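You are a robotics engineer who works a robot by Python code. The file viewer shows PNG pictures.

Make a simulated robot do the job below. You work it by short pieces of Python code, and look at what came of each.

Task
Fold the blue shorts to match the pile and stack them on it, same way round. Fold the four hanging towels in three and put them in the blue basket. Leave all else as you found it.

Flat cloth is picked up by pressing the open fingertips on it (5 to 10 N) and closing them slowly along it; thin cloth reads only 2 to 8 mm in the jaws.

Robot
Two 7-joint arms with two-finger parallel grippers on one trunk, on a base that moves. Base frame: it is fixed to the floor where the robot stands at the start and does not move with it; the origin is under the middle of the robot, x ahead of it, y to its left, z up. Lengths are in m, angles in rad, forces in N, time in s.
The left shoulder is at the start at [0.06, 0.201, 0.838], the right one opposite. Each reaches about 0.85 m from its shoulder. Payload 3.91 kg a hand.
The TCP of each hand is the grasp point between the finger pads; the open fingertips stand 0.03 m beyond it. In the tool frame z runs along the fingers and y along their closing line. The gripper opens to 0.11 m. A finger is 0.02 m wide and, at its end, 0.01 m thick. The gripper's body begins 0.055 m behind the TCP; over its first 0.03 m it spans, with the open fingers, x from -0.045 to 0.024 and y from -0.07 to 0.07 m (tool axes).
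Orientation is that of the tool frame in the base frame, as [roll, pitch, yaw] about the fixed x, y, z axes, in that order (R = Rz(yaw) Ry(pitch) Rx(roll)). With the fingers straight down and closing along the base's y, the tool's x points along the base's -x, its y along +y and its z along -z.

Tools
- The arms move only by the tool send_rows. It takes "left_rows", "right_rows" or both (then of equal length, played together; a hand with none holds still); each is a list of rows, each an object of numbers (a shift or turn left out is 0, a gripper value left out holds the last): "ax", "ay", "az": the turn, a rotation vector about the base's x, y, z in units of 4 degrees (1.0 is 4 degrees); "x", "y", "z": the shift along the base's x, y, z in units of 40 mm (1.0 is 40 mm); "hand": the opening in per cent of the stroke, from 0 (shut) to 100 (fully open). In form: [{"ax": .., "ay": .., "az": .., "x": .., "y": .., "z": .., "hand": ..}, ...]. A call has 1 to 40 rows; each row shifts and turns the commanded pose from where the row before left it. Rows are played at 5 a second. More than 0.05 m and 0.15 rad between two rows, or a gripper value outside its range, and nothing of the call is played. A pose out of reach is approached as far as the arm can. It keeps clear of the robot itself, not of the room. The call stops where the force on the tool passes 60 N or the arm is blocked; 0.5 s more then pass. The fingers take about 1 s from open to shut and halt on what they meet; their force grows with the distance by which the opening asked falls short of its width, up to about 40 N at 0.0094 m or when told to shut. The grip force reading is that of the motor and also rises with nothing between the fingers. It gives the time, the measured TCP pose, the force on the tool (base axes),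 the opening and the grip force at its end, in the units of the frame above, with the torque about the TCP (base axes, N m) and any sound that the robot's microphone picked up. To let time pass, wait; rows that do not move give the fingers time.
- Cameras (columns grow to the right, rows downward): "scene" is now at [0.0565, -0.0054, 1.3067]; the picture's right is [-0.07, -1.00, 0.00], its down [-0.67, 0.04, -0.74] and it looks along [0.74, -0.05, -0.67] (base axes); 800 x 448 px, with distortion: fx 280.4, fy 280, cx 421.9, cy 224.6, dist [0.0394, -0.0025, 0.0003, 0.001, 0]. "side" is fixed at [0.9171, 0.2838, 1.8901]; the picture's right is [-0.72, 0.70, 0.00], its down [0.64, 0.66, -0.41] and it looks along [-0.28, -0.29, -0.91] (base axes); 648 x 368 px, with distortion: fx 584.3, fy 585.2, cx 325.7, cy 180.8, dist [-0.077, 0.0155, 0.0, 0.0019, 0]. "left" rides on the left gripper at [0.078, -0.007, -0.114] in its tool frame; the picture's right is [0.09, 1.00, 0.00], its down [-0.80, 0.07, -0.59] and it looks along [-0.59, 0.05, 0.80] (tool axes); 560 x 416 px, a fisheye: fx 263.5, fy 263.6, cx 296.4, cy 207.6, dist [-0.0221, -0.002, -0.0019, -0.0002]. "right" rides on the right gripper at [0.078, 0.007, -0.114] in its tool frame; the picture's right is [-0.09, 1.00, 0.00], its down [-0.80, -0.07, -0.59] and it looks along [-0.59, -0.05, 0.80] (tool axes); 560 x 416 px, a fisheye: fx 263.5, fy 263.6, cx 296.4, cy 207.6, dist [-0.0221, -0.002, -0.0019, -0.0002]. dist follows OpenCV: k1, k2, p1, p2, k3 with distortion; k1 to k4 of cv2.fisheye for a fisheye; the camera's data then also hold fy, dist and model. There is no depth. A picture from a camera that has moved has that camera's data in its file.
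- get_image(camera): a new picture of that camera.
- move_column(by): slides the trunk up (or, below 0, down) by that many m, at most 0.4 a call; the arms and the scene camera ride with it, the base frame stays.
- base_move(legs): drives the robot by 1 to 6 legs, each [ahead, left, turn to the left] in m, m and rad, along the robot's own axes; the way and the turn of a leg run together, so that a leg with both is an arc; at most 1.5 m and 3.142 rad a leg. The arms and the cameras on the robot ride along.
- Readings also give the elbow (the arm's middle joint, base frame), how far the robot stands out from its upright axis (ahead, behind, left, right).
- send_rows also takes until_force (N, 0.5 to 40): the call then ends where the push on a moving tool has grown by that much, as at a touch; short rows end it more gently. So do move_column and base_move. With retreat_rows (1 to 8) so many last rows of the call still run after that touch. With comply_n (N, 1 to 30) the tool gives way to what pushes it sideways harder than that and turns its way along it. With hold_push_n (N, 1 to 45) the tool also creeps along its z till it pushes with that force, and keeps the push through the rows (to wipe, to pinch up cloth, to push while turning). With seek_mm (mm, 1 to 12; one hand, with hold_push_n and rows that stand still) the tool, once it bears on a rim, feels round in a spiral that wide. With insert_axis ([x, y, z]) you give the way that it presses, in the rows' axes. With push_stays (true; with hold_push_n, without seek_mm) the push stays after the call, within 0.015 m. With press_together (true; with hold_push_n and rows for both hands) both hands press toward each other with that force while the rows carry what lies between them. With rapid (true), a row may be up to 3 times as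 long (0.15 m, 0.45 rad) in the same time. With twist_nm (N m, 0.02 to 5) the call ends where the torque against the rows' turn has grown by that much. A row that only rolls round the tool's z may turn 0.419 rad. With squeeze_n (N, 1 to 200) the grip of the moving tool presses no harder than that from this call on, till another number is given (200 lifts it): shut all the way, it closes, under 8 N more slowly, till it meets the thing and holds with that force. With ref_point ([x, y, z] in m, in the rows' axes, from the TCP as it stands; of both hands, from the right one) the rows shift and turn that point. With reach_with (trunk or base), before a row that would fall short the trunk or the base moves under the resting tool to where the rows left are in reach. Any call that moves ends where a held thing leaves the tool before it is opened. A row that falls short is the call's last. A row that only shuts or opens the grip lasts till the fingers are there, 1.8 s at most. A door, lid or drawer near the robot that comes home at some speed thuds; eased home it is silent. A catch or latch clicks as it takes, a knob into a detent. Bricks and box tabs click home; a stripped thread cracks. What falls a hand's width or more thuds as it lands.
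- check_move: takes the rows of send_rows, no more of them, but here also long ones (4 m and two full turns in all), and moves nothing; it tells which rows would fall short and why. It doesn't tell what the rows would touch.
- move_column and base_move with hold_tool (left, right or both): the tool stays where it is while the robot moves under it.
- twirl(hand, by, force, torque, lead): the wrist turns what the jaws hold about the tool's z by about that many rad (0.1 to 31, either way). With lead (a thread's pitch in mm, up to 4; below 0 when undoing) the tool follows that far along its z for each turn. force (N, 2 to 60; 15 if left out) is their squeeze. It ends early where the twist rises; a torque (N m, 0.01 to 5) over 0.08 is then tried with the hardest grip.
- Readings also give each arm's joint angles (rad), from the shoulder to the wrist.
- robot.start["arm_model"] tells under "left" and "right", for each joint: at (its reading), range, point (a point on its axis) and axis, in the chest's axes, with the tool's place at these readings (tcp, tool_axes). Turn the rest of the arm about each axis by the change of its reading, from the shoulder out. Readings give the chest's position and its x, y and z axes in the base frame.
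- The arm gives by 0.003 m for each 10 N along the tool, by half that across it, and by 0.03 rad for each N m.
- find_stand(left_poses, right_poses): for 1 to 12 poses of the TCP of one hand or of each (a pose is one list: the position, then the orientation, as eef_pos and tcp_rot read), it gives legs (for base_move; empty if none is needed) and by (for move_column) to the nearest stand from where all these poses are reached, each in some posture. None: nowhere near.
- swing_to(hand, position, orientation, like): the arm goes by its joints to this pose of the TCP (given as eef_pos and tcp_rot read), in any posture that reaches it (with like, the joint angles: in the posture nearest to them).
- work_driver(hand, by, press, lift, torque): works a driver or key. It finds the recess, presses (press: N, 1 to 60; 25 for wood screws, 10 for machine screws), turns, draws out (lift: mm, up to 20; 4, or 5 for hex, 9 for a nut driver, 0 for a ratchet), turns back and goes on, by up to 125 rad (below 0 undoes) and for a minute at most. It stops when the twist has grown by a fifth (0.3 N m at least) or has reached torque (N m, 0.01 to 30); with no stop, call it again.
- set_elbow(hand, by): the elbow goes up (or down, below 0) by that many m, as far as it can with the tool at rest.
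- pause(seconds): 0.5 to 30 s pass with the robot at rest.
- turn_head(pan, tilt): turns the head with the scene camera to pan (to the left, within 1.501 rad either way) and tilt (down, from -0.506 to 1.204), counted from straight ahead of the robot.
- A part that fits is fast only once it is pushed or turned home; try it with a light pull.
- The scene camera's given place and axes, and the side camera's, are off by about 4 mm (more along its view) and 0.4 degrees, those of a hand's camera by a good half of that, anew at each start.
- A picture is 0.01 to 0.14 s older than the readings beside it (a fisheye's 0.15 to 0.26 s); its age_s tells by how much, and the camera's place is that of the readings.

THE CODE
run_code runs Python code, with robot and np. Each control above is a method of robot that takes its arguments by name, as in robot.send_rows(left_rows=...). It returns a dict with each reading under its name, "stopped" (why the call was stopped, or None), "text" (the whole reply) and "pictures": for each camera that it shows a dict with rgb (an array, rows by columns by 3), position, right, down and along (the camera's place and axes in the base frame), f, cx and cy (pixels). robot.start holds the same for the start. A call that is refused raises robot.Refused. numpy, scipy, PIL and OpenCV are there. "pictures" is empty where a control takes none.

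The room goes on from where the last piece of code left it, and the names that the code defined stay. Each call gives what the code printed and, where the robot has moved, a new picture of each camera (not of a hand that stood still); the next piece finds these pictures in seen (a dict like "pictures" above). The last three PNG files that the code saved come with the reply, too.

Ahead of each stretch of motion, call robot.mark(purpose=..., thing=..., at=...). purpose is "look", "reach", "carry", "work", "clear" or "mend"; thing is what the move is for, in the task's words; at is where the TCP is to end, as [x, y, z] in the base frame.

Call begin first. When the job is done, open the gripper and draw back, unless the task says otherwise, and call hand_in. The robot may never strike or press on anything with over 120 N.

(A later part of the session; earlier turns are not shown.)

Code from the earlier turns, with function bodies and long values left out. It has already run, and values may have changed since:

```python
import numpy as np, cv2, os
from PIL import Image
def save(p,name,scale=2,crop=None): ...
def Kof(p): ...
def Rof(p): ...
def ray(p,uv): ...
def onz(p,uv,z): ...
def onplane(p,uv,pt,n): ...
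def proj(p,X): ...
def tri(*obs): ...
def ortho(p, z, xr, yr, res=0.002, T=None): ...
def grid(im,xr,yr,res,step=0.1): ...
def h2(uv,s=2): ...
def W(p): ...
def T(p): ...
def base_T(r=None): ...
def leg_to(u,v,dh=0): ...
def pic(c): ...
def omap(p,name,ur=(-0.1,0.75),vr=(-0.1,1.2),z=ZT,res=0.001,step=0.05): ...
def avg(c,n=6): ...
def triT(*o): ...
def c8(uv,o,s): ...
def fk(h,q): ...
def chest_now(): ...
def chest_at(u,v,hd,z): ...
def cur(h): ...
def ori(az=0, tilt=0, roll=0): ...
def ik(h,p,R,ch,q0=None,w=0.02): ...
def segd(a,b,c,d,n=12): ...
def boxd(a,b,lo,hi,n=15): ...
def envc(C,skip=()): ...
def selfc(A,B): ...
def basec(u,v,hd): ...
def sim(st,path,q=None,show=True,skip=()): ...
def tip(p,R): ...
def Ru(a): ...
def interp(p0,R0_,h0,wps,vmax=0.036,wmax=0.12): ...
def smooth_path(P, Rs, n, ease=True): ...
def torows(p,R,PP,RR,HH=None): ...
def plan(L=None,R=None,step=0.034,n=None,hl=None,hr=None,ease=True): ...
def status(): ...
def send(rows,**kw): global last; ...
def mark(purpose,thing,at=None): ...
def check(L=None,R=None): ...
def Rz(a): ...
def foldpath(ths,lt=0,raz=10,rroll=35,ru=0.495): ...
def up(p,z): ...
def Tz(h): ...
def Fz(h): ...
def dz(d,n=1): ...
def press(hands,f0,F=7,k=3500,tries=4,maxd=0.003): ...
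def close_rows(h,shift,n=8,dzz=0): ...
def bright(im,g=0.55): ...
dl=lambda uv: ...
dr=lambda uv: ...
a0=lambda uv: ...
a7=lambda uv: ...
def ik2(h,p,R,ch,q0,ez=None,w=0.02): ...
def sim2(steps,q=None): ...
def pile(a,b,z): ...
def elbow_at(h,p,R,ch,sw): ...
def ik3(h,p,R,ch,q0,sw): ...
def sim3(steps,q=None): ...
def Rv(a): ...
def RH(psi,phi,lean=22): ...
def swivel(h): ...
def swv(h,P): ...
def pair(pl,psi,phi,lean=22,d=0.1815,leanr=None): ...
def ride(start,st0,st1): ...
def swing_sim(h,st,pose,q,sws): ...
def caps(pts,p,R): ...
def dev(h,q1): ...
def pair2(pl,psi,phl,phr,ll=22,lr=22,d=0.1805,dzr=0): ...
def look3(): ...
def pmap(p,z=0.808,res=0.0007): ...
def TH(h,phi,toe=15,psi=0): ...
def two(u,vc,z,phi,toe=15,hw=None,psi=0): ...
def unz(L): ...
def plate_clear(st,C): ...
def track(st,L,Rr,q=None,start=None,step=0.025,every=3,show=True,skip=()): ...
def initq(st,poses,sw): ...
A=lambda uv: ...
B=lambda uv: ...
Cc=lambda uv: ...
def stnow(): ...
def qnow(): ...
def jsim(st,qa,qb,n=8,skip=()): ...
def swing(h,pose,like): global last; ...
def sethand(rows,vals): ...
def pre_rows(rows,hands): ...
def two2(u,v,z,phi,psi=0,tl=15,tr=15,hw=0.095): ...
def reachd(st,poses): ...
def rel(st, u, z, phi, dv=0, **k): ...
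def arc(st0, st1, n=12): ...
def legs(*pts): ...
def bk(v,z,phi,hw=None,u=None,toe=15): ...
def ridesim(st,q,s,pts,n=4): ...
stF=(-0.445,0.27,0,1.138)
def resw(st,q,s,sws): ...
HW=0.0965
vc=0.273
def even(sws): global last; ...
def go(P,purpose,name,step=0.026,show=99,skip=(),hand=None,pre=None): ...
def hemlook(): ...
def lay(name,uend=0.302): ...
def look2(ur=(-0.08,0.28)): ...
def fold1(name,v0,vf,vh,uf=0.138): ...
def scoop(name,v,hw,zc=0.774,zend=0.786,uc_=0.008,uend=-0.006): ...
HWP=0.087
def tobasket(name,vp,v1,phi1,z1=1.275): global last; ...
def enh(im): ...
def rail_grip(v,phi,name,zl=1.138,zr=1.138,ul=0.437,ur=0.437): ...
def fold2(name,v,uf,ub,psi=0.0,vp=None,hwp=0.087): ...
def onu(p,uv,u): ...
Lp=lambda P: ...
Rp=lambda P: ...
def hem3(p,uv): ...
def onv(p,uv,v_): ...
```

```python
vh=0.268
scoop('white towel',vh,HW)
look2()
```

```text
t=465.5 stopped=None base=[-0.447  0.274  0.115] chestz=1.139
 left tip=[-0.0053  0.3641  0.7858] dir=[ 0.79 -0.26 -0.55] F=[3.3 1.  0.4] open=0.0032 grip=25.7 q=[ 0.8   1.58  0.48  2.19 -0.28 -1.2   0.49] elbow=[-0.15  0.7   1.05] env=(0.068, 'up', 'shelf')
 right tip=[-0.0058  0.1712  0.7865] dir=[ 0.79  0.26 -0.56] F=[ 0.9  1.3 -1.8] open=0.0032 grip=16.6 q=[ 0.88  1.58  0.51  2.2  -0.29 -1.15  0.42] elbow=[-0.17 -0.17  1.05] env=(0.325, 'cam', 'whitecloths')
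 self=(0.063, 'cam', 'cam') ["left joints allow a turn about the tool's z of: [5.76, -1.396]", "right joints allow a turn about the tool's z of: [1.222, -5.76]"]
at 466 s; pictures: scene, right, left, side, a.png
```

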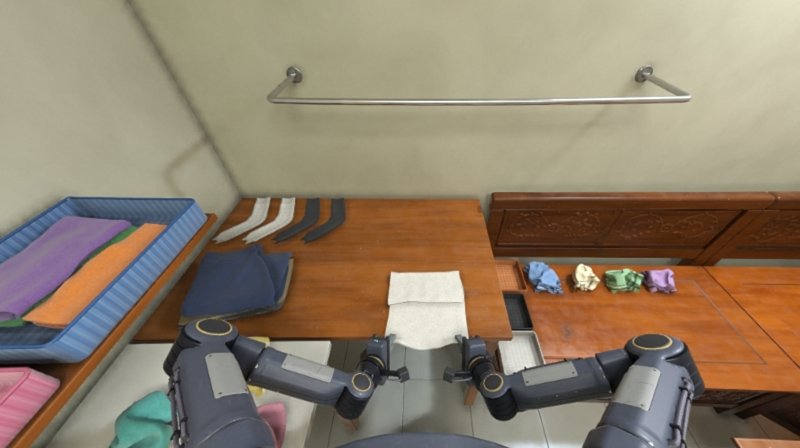

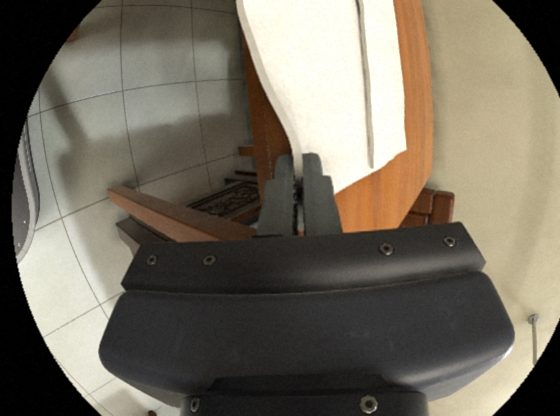

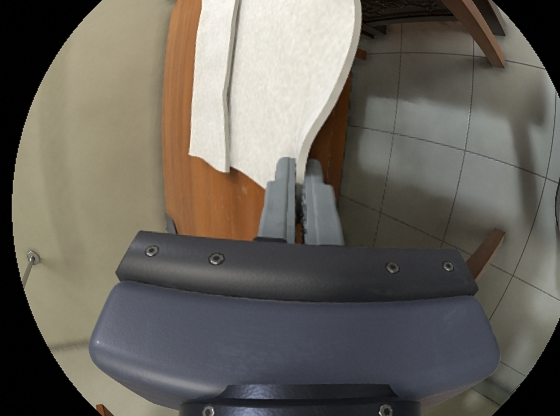

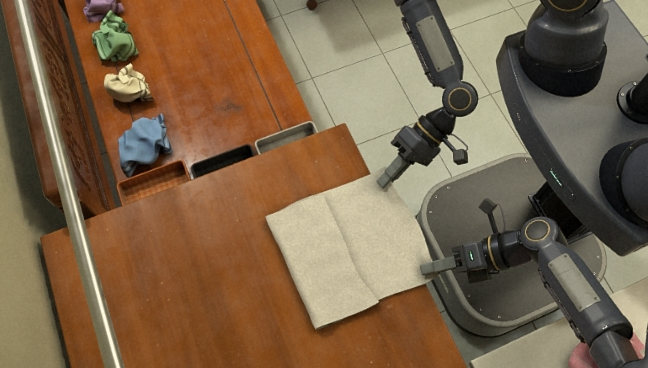

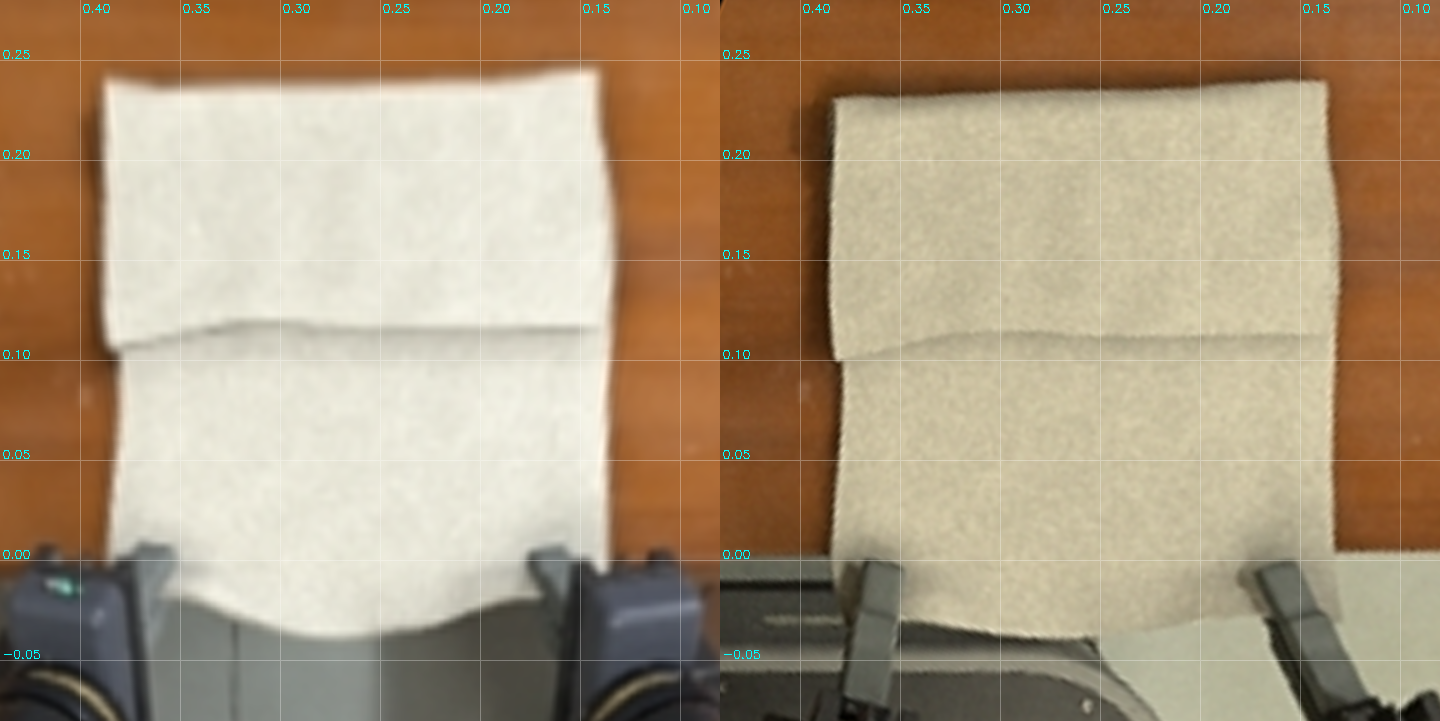

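```python
def fold2b(name,v,uf,ub,psi=0.0,vp=None,hwp=0.087,dv=0.0,wipe=0.036):
    vp=vp or v; R_=(uf-ub)/2; c=(uf+ub)/2
    go(unz([two(-0.06,v,0.793,42),two(ub,v,0.802,20)]),'work',name,step=0.022)
    P=unz([two(c-0.68*R_,v,0.787+0.72*R_,6),two(c,v+dv/2,0.787+0.98*R_,-8,psi=psi/2),two(c+0.66*R_,v+dv,0.787+0.72*R_,-26,psi=psi),two(uf,v+dv,0.805,-40,psi=psi)])
    go(P,'work',name,step=0.021)
    P=unz([two(uf+wipe,v+dv,0.810,-31,psi=psi),two(uf+wipe-0.002,v+dv,0.848,-12,psi=psi/2),two(0.025,vp,0.86,22,hw=0.091),two(-0.029,vp,0.83,52,hw=hwp),two(-0.024,vp,0.803,55,hw=hwp)])
    go(P,'clear',name,step=0.024,hand=[(0,14),(0.3,14),(0.65,50),(1,50)],pre=[14,14])
    d=avg('side',2); a=avg('scene',2)
    Image.fromarray(np.hstack([omap(a,None,(-0.08,0.18),(0.08,0.44),z=0.79,res=0.0005),omap(d,None,(-0.08,0.18),(0.08,0.44),z=0.79,res=0.0005)])).save('a.png')
vp=0.267
fold2b('white towel',vh,0.061,-0.129,psi=1.5,vp=vp,dv=0.004,wipe=0.036)
```

```text
l e0.000 q[ 0.7  1.3  0.6  2.4  0.6 -1.   0.4] sw70 elz1.15 (0.065, 'up', 'bN') | r e0.000 q[ 0.8  1.3  0.6  2.4  0.6 -1.   0.4] sw70 elz1.14 (0.34, 'cam', 'whitecloths') | (0.063, 'cam', 'cam')
   WORST env (0.06, 'up', 'shelf', 'left') self (0.063, 'cam', 'cam') plate 0.012 err 0.000 joint margin 0.21
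every row is in reach
t=468.1 stopped=None base=[-0.447  0.274  0.115] chestz=1.139
 left tip=[-0.1301  0.3648  0.8022] dir=[ 0.32 -0.26 -0.91] F=[ 0.8  1.3 -0.7] open=0.0032 grip=25.8 q=[ 0.71  1.33  0.63  2.45  0.56 -1.02  0.43] elbow=[-0.14  0.7   1.14] env=(0.063, 'up', 'bN')
 right tip=[-0.1286  0.1718  0.8021] dir=[ 0.33  0.26 -0.91] F=[ 0.2  0.2 -1. ] open=0.0032 grip=16.3 q=[ 0.77  1.33  0.65  2.46  0.55 -1.02  0.38] elbow=[-0.15 -0.17  1.14] env=(0.339, 'cam', 'whitecloths')
 self=(0.064, 'cam', 'cam') ["left joints allow a turn about the tool's z of: [0.698, -2.094]", "right joints allow a turn about the tool's z of: [1.92, -0.698]"]
l e0.000 q[ 0.3  1.7  0.9  0.7  2.2 -1.8 -1.1] sw76 elz1.08 (0.13, 'sh', 'whitecloths') | r e0.000 q[ 0.3  1.7  0.9  0.6  2.2 -1.8 -1.1] sw76 elz1.08 (0.192, 'fore', 'towels') | (0.063, 'cam', 'cam')
   WORST env (0.068, 'up', 'bN', 'left') self (0.063, 'cam', 'cam') plate 0.05 err 0.000 joint margin 0.21
every row is in reach
t=472.3 stopped=None base=[-0.447  0.274  0.115] chestz=1.138
 left tip=[0.0588 0.3684 0.8044] dir=[-0.61 -0.27 -0.74] F=[-1.1 -1.2  3. ] open=0.0032 grip=25.6 q=[ 0.29  1.6   0.81  0.73  2.35 -1.7  -1.07] elbow=[-0.06  0.56  1.1 ] env=(0.13, 'sh', 'whitecloths')
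 right tip=[0.0629 0.1756 0.8046] dir=[-0.63  0.24 -0.74] F=[ 1.2  0.6 -0.9] open=0.0032 grip=16.6 q=[ 0.25  1.63  0.81  0.65  2.33 -1.76 -1.14] elbow=[-0.06  0.    1.09] env=(0.192, 'fore', 'towels')
 self=(0.062, 'cam', 'cam') ["left joints allow a turn about the tool's z of: [1.92, -4.189]", "right joints allow a turn about the tool's z of: [4.189, -1.92]"]
l e0.000 q[ 0.8  1.6  0.5  2.3 -0.2 -1.3  0.4] sw80 elz1.05 (0.073, 'up', 'shelf') | r e0.000 q[ 0.9  1.6  0.5  2.3 -0.3 -1.2  0.4] sw82 elz1.04 (0.319, 'cam', 'whitecloths') | (0.044, 'cam', 'cam')
   WORST env (0.063, 'up', 'bN', 'left') self (0.044, 'cam', 'cam') plate 0.014 err 0.000 joint margin 0.26
every row is in reach
t=478.5 stopped=None base=[-0.447  0.274  0.115] chestz=1.139
 left tip=[-0.0236  0.3538  0.8033] dir=[ 0.79 -0.26 -0.56] F=[ 2.4  0.7 -1.8] open=0.0554 grip=0.1 q=[ 0.7   1.54  0.44  2.27 -0.24 -1.31  0.56] elbow=[-0.13  0.68  1.07] env=(0.084, 'up', 'shelf')
 right tip=[-0.0241  0.1797  0.8035] dir=[ 0.79  0.26 -0.56] F=[ 0.6  1.3 -1.8] open=0.0551 grip=0.2 q=[ 0.79  1.54  0.46  2.28 -0.28 -1.26  0.52] elbow=[-0.15 -0.16  1.07] env=(0.32, 'cam', 'whitecloths')
 self=(0.045, 'cam', 'cam') ["left joints allow a turn about the tool's z of: [4.887, -1.222]", "right joints allow a turn about the tool's z of: [1.047, -5.061]"]
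at 478 s; pictures: scene, right, left, side, a.png
```

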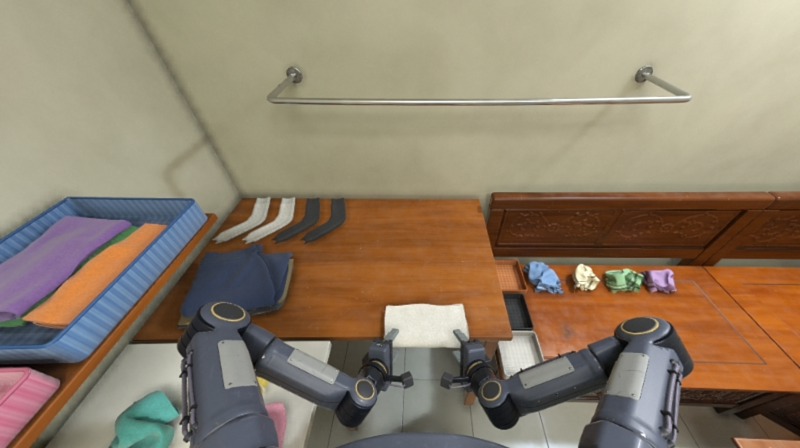

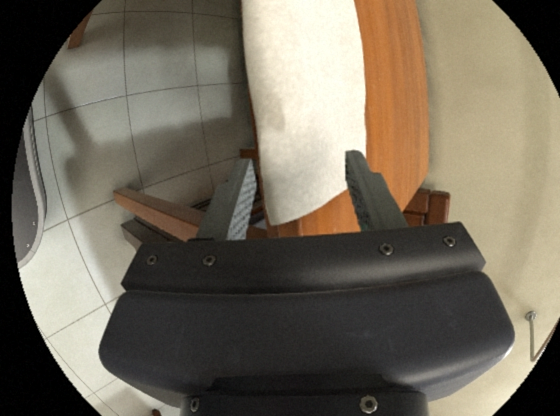

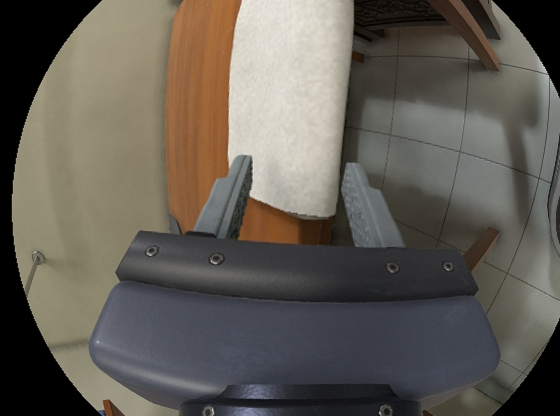

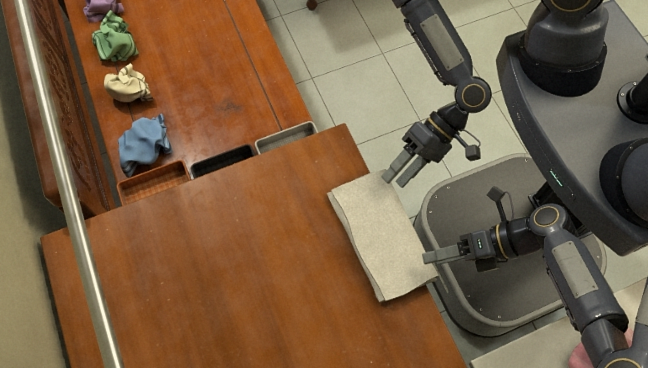

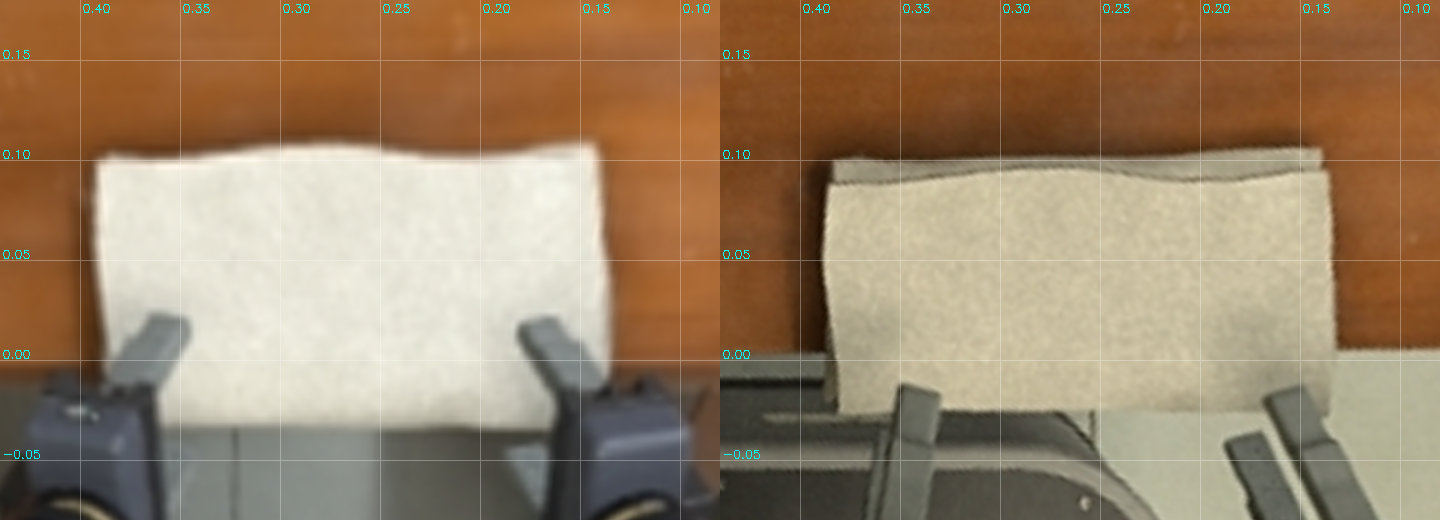

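```python
vp=0.269
mark('reach','white towel',two(-0.006,vp,0.79,55,hw=HWP)[0][0])
send(plan(*unz([two(-0.016,vp,0.788,55,hw=HWP),two(0.007,vp,0.779,55,hw=HWP)]),step=0.016))
rows=sethand(plan(*unz([two(-0.006,vp,0.790,55,hw=HWP)]),n=6,ease=False),[(0,50),(1,0)])
send({k:x+[dict(hand=0.0)]*2 for k,x in rows.items()}); status()
d=avg('side',2); a=avg('scene',2)
Image.fromarray(np.hstack([omap(a,None,(-0.08,0.18),(0.08,0.44),z=0.79,res=0.0005),omap(d,None,(-0.08,0.18),(0.08,0.44),z=0.79,res=0.0005)])).save('a.png')
```

```text
t=481.8 stopped=None base=[-0.447  0.274  0.115] chestz=1.139
 left tip=[-0.0069  0.3549  0.7903] dir=[ 0.79 -0.26 -0.55] F=[ 2.4 -0.6 -1.4] open=0.0115 grip=39.3 q=[ 0.7   1.55  0.44  2.2  -0.25 -1.26  0.58] elbow=[-0.13  0.68  1.07] env=(0.082, 'fore', 'whitecloths')
 right tip=[-0.0058  0.1818  0.7904] dir=[ 0.79  0.26 -0.55] F=[ 0.8  2.6 -0.9] open=0.0090 grip=39.8 q=[ 0.77  1.55  0.46  2.2  -0.27 -1.22  0.52] elbow=[-0.14 -0.15  1.06] env=(0.315, 'cam', 'whitecloths')
 self=(0.042, 'cam', 'cam') ["left joints allow a turn about the tool's z of: [5.061, -1.571]", "right joints allow a turn about the tool's z of: [1.396, -5.76]"]
at 482 s; pictures: scene, right, left, side, a.png
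```

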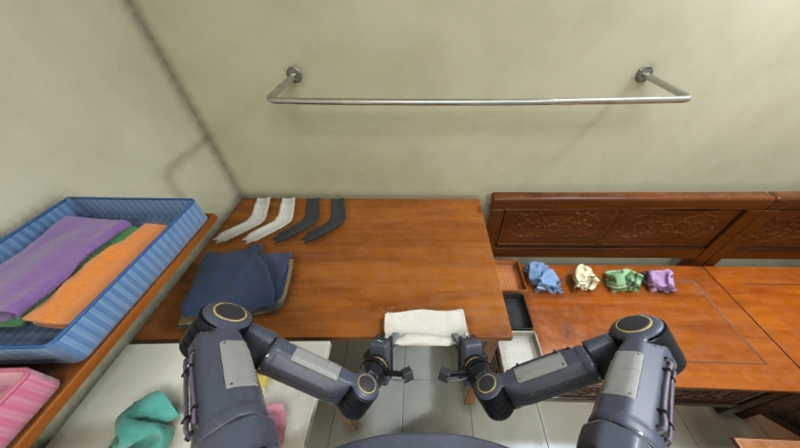

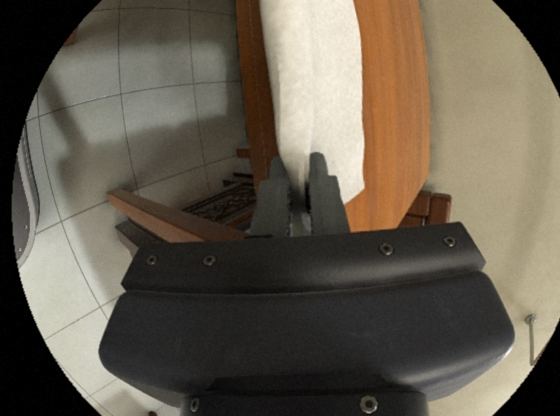

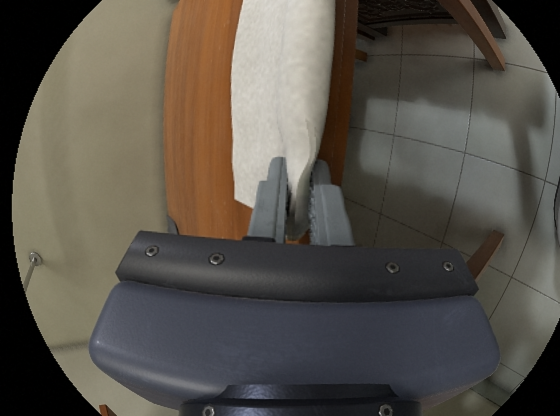

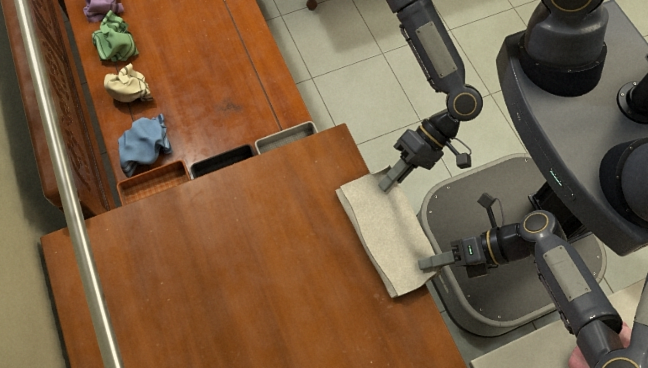

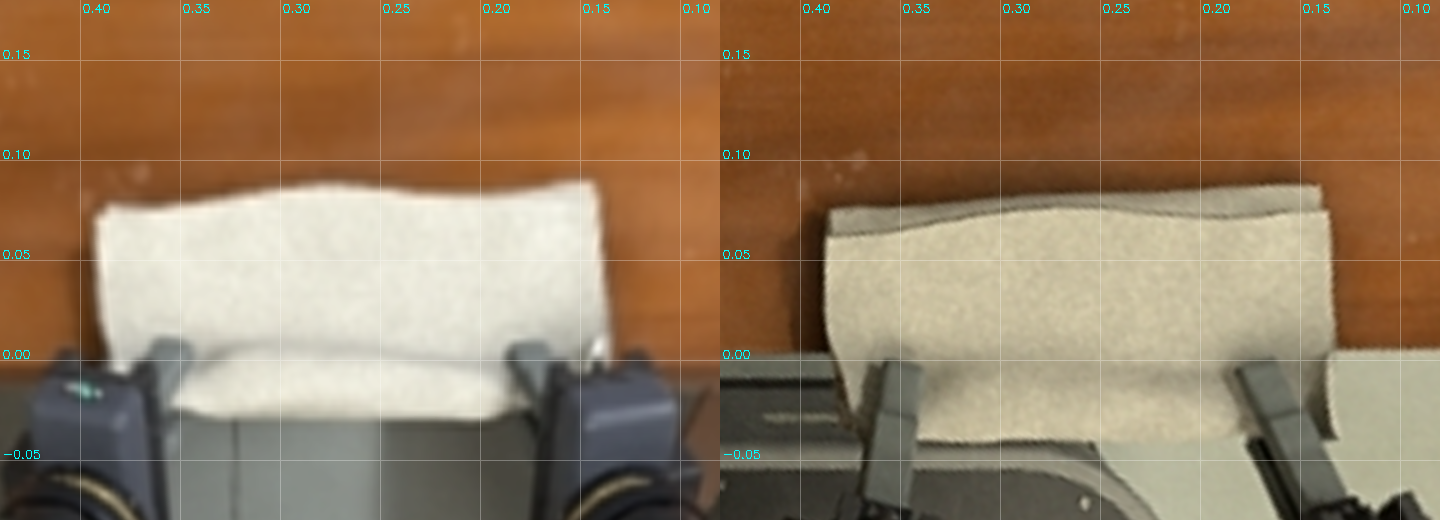

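```python
l=avg('left',4); r=avg('right',4); d=avg('side',4)
save(np.hstack([enh(l['rgb'][60:260,210:390]),enh(r['rgb'][60:260,210:390])]),'b.png',4.5)
save(enh(d['rgb'][150:310,320:470]),'c.png',6)
```

```text
at 482 s; pictures: b.png, c.png
```

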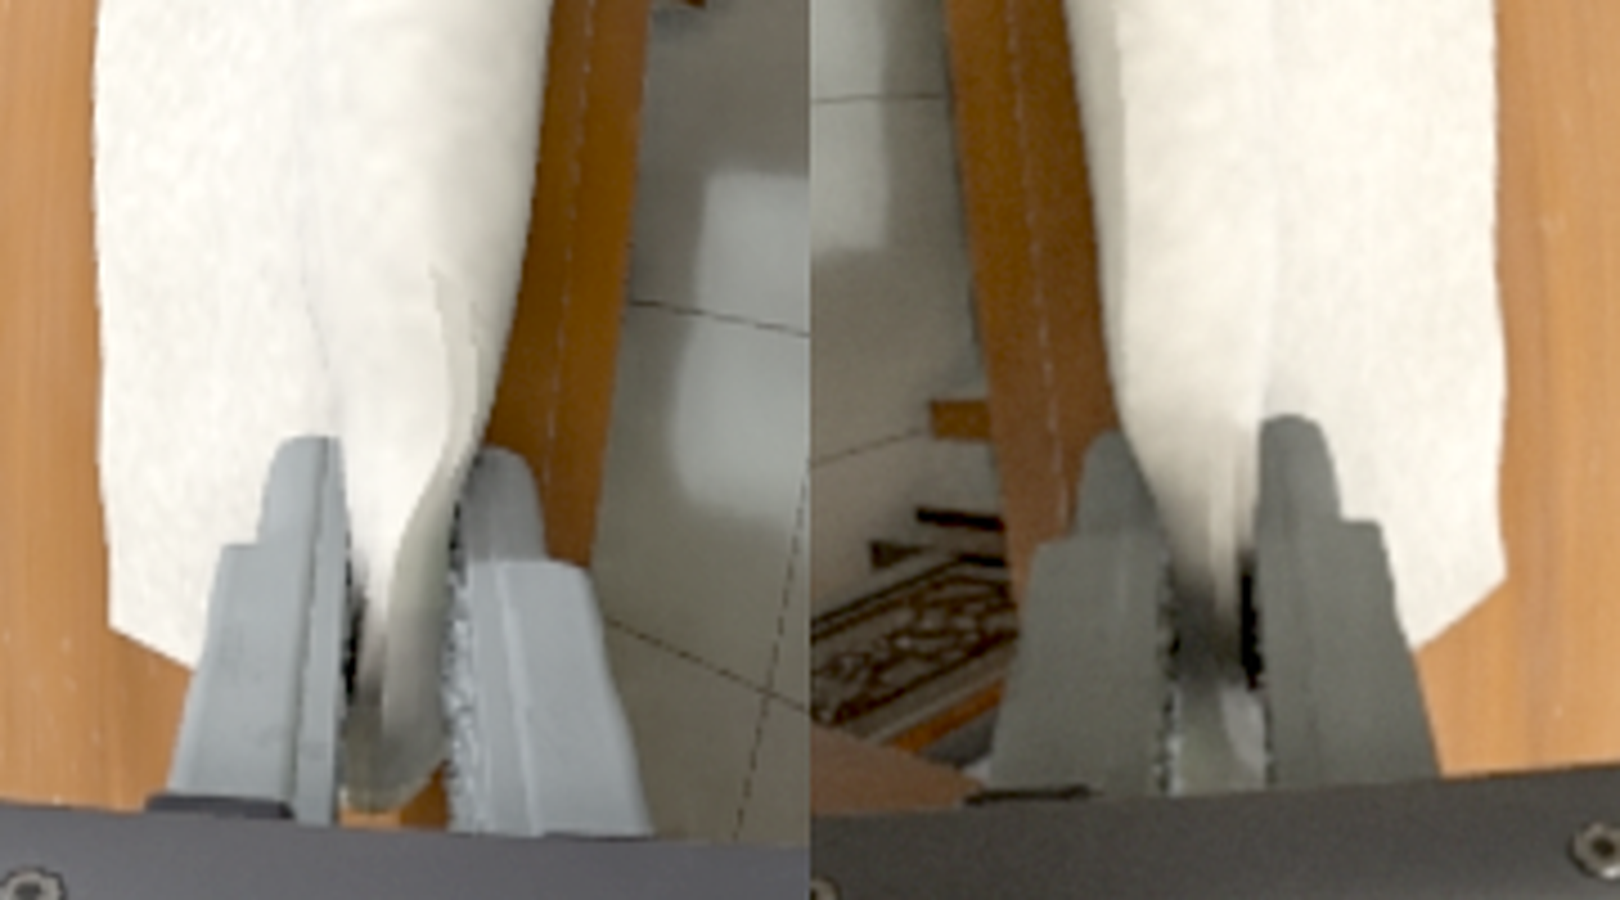

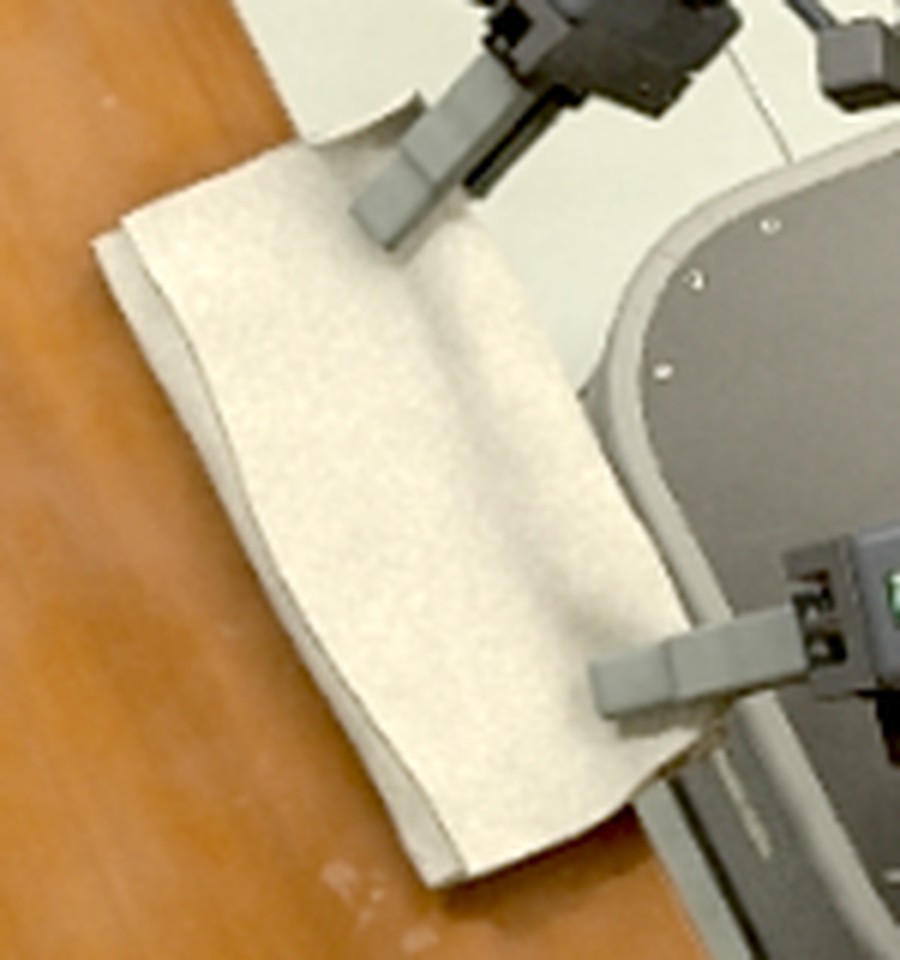

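```python
tobasket('white towel',vp,0.962,42,z1=1.28)
l=avg('left',2); r=avg('right',2)
Image.fromarray(np.hstack([omap(l,None,(-0.22,0.2),(0.8,1.15),z=1.145,res=0.0005),omap(r,None,(-0.22,0.2),(0.8,1.15),z=1.145,res=0.0005)])).save('b.png')
```

```text
l e0.000 q[ 0.4  0.4  1.3  1.7  1.8 -0.9 -0.6] sw52 elz1.41 (0.13, 'sh', 'whitecloths') | r e0.000 q[ 0.8  0.3  1.4  1.7  2.1 -0.8 -0.8] sw51 elz1.41 (0.306, 'fing', 'towels') | (0.044, 'cam', 'cam')
   WORST env (0.079, 'up', 'bN', 'left') self (0.044, 'cam', 'cam') plate 0.032 err 0.000 joint margin 0.25
every row is in reach
t=485.4 stopped=None base=[-0.447  0.274  0.115] chestz=1.138
 left tip=[0.1105 0.3253 1.2953] dir=[ 0.78 -0.26 -0.57] F=[ 2.4 -1.2 -2.1] open=0.0115 grip=39.8 q=[ 0.43  0.39  1.25  1.68  1.89 -0.86 -0.56] elbow=[-0.27  0.63  1.41] env=(0.13, 'sh', 'whitecloths')
 right tip=[0.1102 0.1521 1.295 ] dir=[ 0.78  0.27 -0.57] F=[ 0.3  3.3 -2.1] open=0.0090 grip=39.5 q=[ 0.8   0.28  1.4   1.71  2.14 -0.71 -0.84] elbow=[-0.32 -0.1   1.42] env=(0.306, 'fing', 'towels')
 self=(0.045, 'cam', 'cam') ["left joints allow a turn about the tool's z of: [2.443, -3.665]", "right joints allow a turn about the tool's z of: [4.014, -2.269]"]
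t=489.9 stopped=None base=[-0.394  0.439 78.673] chestz=1.138
 left tip=[-0.3309  0.9936  1.2943] dir=[ 0.41  0.71 -0.57] F=[ 2.7  1.6 -2. ] open=0.0104 grip=36.4 q=[ 0.44  0.39  1.26  1.68  1.89 -0.85 -0.57] elbow=[-0.71  0.68  1.41] env=(0.076, 'sh', 'whitecloths')
 right tip=[-0.1612  0.9593  1.2944] dir=[-0.11  0.81 -0.57] F=[-3.9  1.6 -1.7] open=0.0086 grip=39.9 q=[ 0.8   0.29  1.4   1.71  2.14 -0.71 -0.83] elbow=[0.01 0.49 1.42] env=(0.099, 'sh', 'whitecloths')
 self=(0.045, 'cam', 'cam') []
l e0.000 q[ 0.3  0.5  1.2  1.6  1.8 -0.9 -0.5] sw51 elz1.41 (0.077, 'sh', 'whitecloths') | r e0.000 q[ 0.9  0.4  1.5  1.7  2.2 -0.8 -1. ] sw53 elz1.41 (0.1, 'sh', 'whitecloths') | (0.044, 'cam', 'cam')
l e0.000 q[-0.2  0.7  1.   1.3  1.7 -1.3 -0.3] sw55 elz1.39 (0.077, 'sh', 'whitecloths') | r e0.000 q[ 1.   0.6  1.6  1.4  2.3 -1.  -1.5] sw74 elz1.35 (0.1, 'sh', 'whitecloths') | (0.042, 'cam', 'cam')
l e0.000 q[-0.6  1.   0.9  0.9  1.6 -1.4 -0.3] sw58 elz1.36 (0.077, 'sh', 'whitecloths') | r e0.000 q[ 1.   0.7  1.5  1.   2.3 -1.3 -1.8] sw84 elz1.32 (0.1, 'sh', 'whitecloths') | (0.044, 'cam', 'cam')
   WORST env (0.077, 'sh', 'whitecloths', 'left') self (0.042, 'cam', 'cam') plate 0.331 err 0.000 joint margin 0.53
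every row is in reach
t=492.7 stopped=None base=[-0.394  0.439 78.673] chestz=1.138
 left tip=[-0.0983  0.9607  1.2796] dir=[ 0.26  0.65 -0.72] F=[ 2.3  2.3 -2.1] open=0.0101 grip=34.6 q=[-0.55  0.96  0.89  0.92  1.67 -1.4  -0.3 ] elbow=[-0.46  0.76  1.37] env=(0.077, 'sh', 'whitecloths')
 right tip=[0.0741 0.961  1.2797] dir=[-0.26  0.65 -0.71] F=[-4.4  0.4 -1.7] open=0.0086 grip=40.1 q=[ 0.98  0.72  1.58  1.05  2.33 -1.32 -1.75] elbow=[0.1  0.53 1.32] env=(0.099, 'sh', 'whitecloths')
 self=(0.044, 'cam', 'cam') ["left joints allow a turn about the tool's z of: [2.618, -3.316]", "right joints allow a turn about the tool's z of: [4.887, -1.396]"]
at 493 s; pictures: scene, right, left, side, a.png, b.png
```

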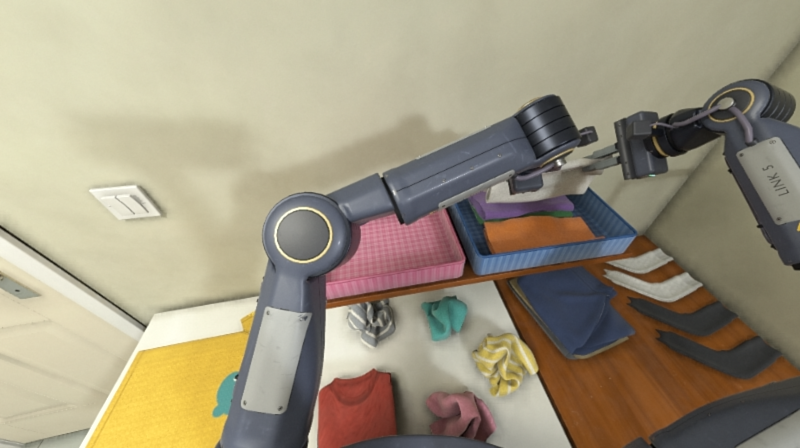

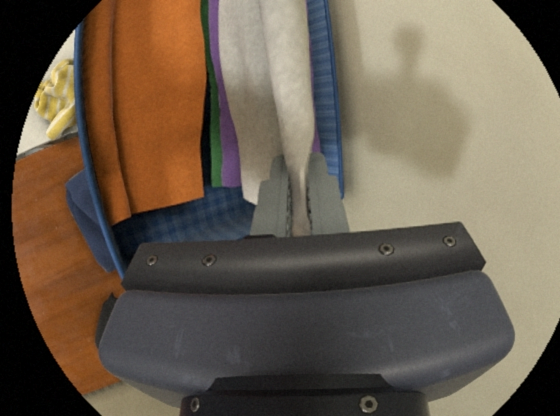

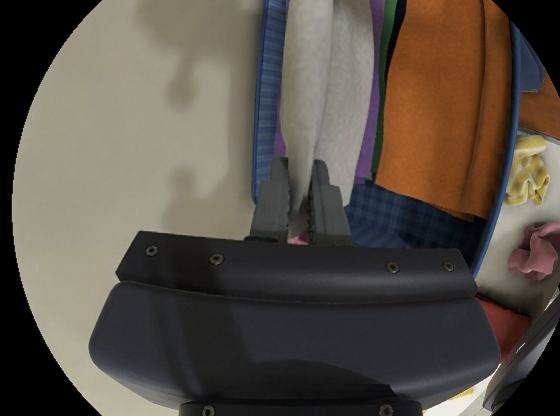

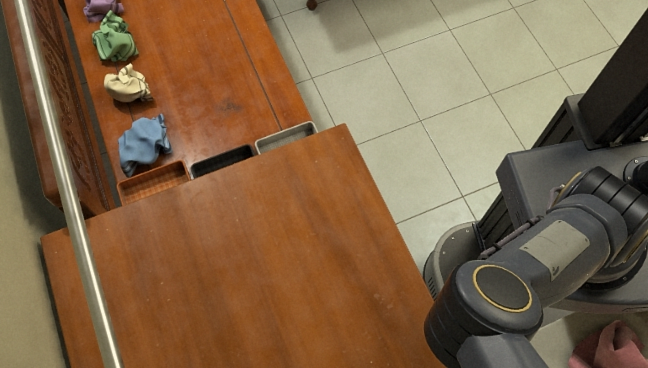

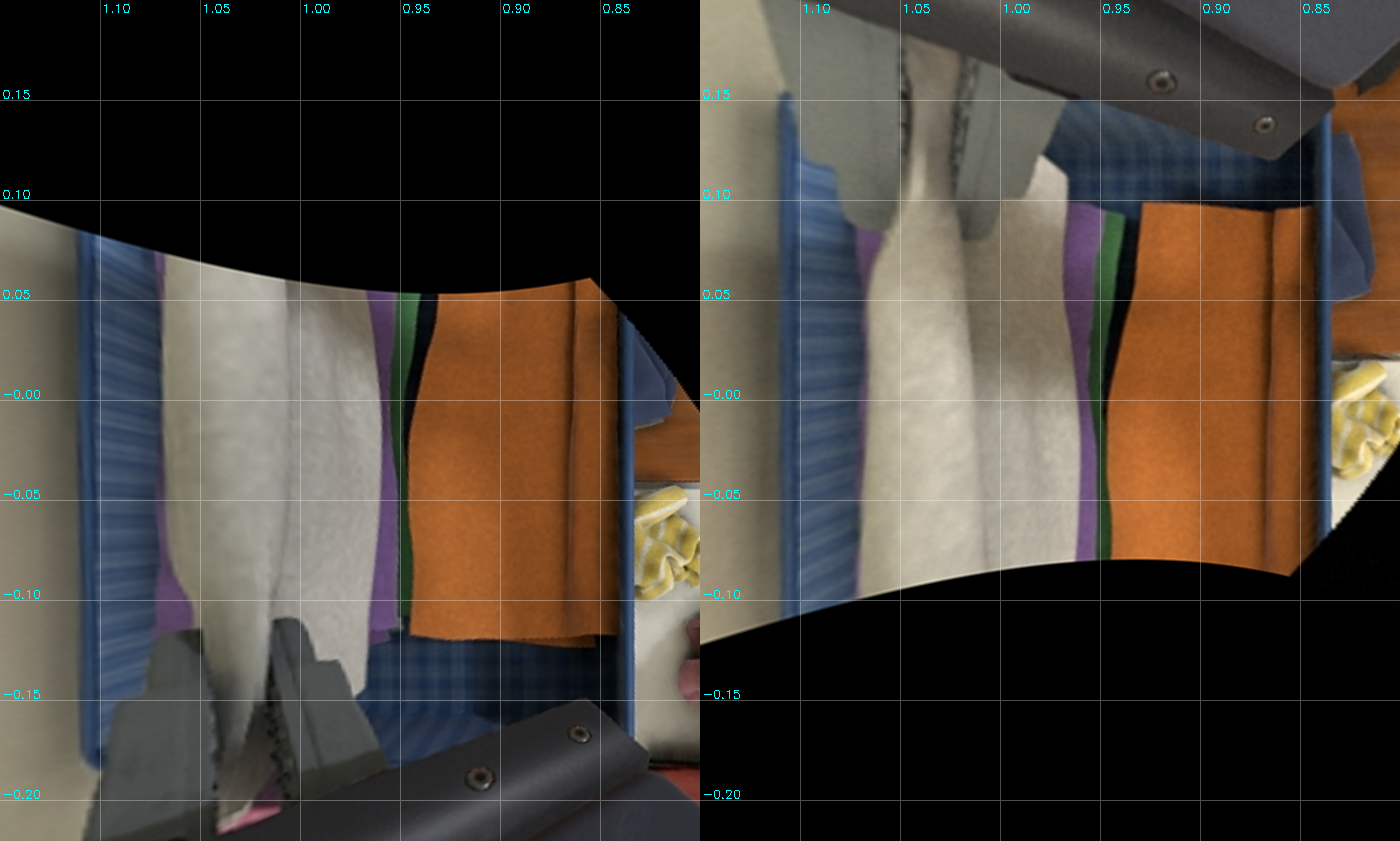

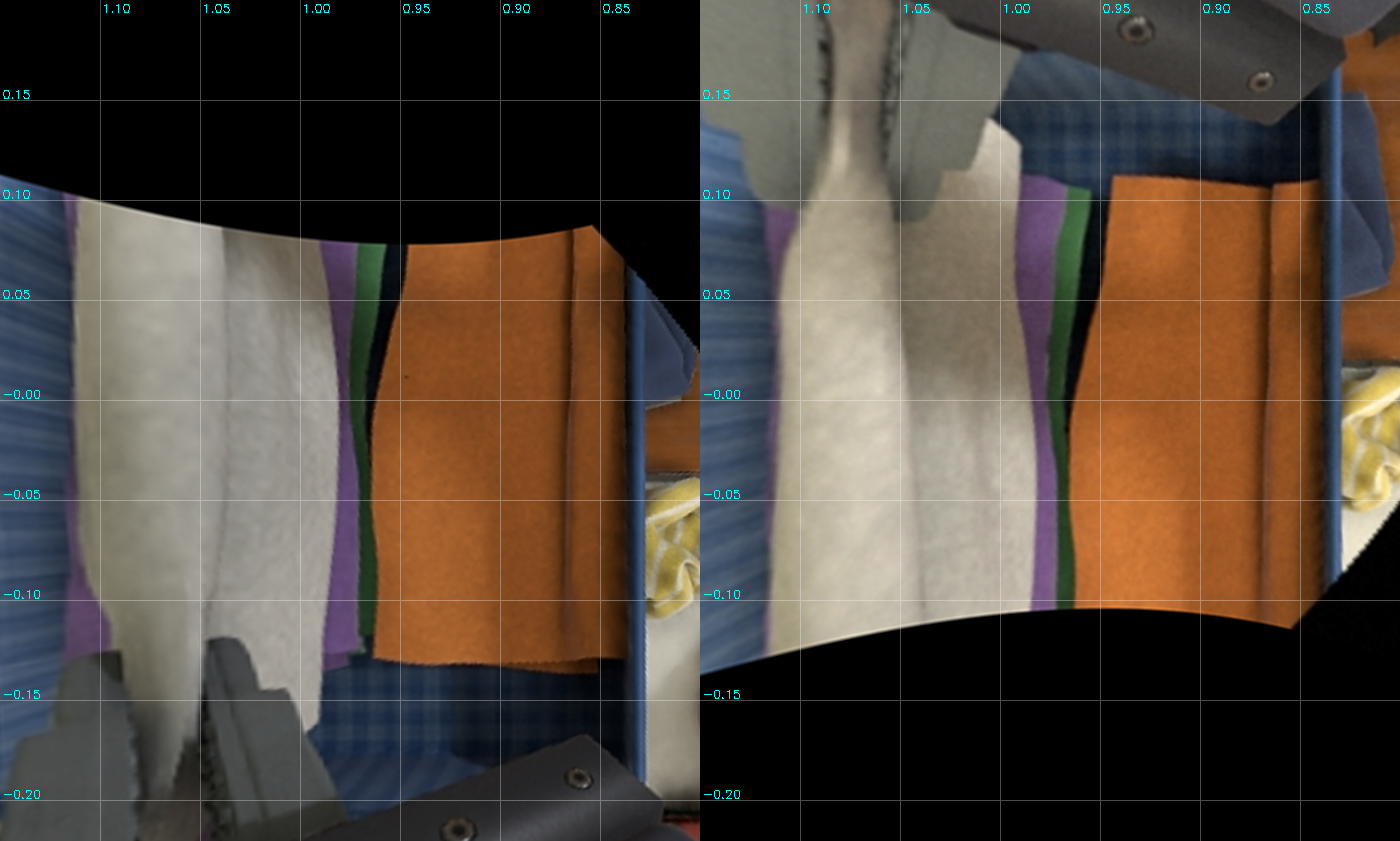

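```python
go(unz([bk(0.960,1.24,41),bk(0.957,1.214,40),bk(0.941,1.203,38),bk(0.915,1.184,36),bk(0.892,1.162,35)]),'carry','white towel',step=0.014,show=4)
l=avg('left',2); r=avg('right',2)
Image.fromarray(np.hstack([omap(l,None,(-0.22,0.2),(0.8,1.15),z=1.15,res=0.0005),omap(r,None,(-0.22,0.2),(0.8,1.15),z=1.15,res=0.0005)])).save('a.png')
```

```text
l e0.000 q[-0.5  1.   0.9  1.1  1.7 -1.3 -0.2] sw56 elz1.35 (0.065, 'body', 'bN') | r e0.000 q[ 1.1  0.8  1.6  1.2  2.3 -1.2 -1.8] sw82 elz1.29 (0.065, 'body', 'bN') | (0.044, 'cam', 'cam')
l e0.000 q[-0.5  1.   0.9  1.3  1.7 -1.3  0. ] sw54 elz1.35 (0.022, 'body', 'bN') | r e0.000 q[ 1.3  0.8  1.6  1.4  2.3 -1.2 -1.7] sw79 elz1.29 (0.022, 'body', 'bN') | (0.044, 'cam', 'cam')
   WORST env (0.022, 'body', 'bN', 'left') self (0.044, 'cam', 'cam') plate 0.302 err 0.000 joint margin 0.53
every row is in reach
t=496.2 stopped=None base=[-0.394  0.439 78.673] chestz=1.138
 left tip=[-0.1007  0.8916  1.1619] dir=[ 0.26  0.56 -0.79] F=[ 3.8  2.1 -1.6] open=0.0101 grip=34.8 q=[-0.45  0.98  0.9   1.33  1.67 -1.32  0.07] elbow=[-0.47  0.77  1.36] env=(0.021, 'body', 'bN')
 right tip=[0.0724 0.8927 1.1623] dir=[-0.26  0.55 -0.79] F=[-4.7  0.5 -1.4] open=0.0086 grip=39.9 q=[ 1.33  0.74  1.62  1.47  2.35 -1.16 -1.73] elbow=[0.12 0.45 1.3 ] env=(0.022, 'body', 'bN')
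 self=(0.043, 'cam', 'cam') ["left joints allow a turn about the tool's z of: [2.967, -2.967]", "right joints allow a turn about the tool's z of: [5.061, -1.396]"]
at 496 s; pictures: scene, right, left, side, a.png
```

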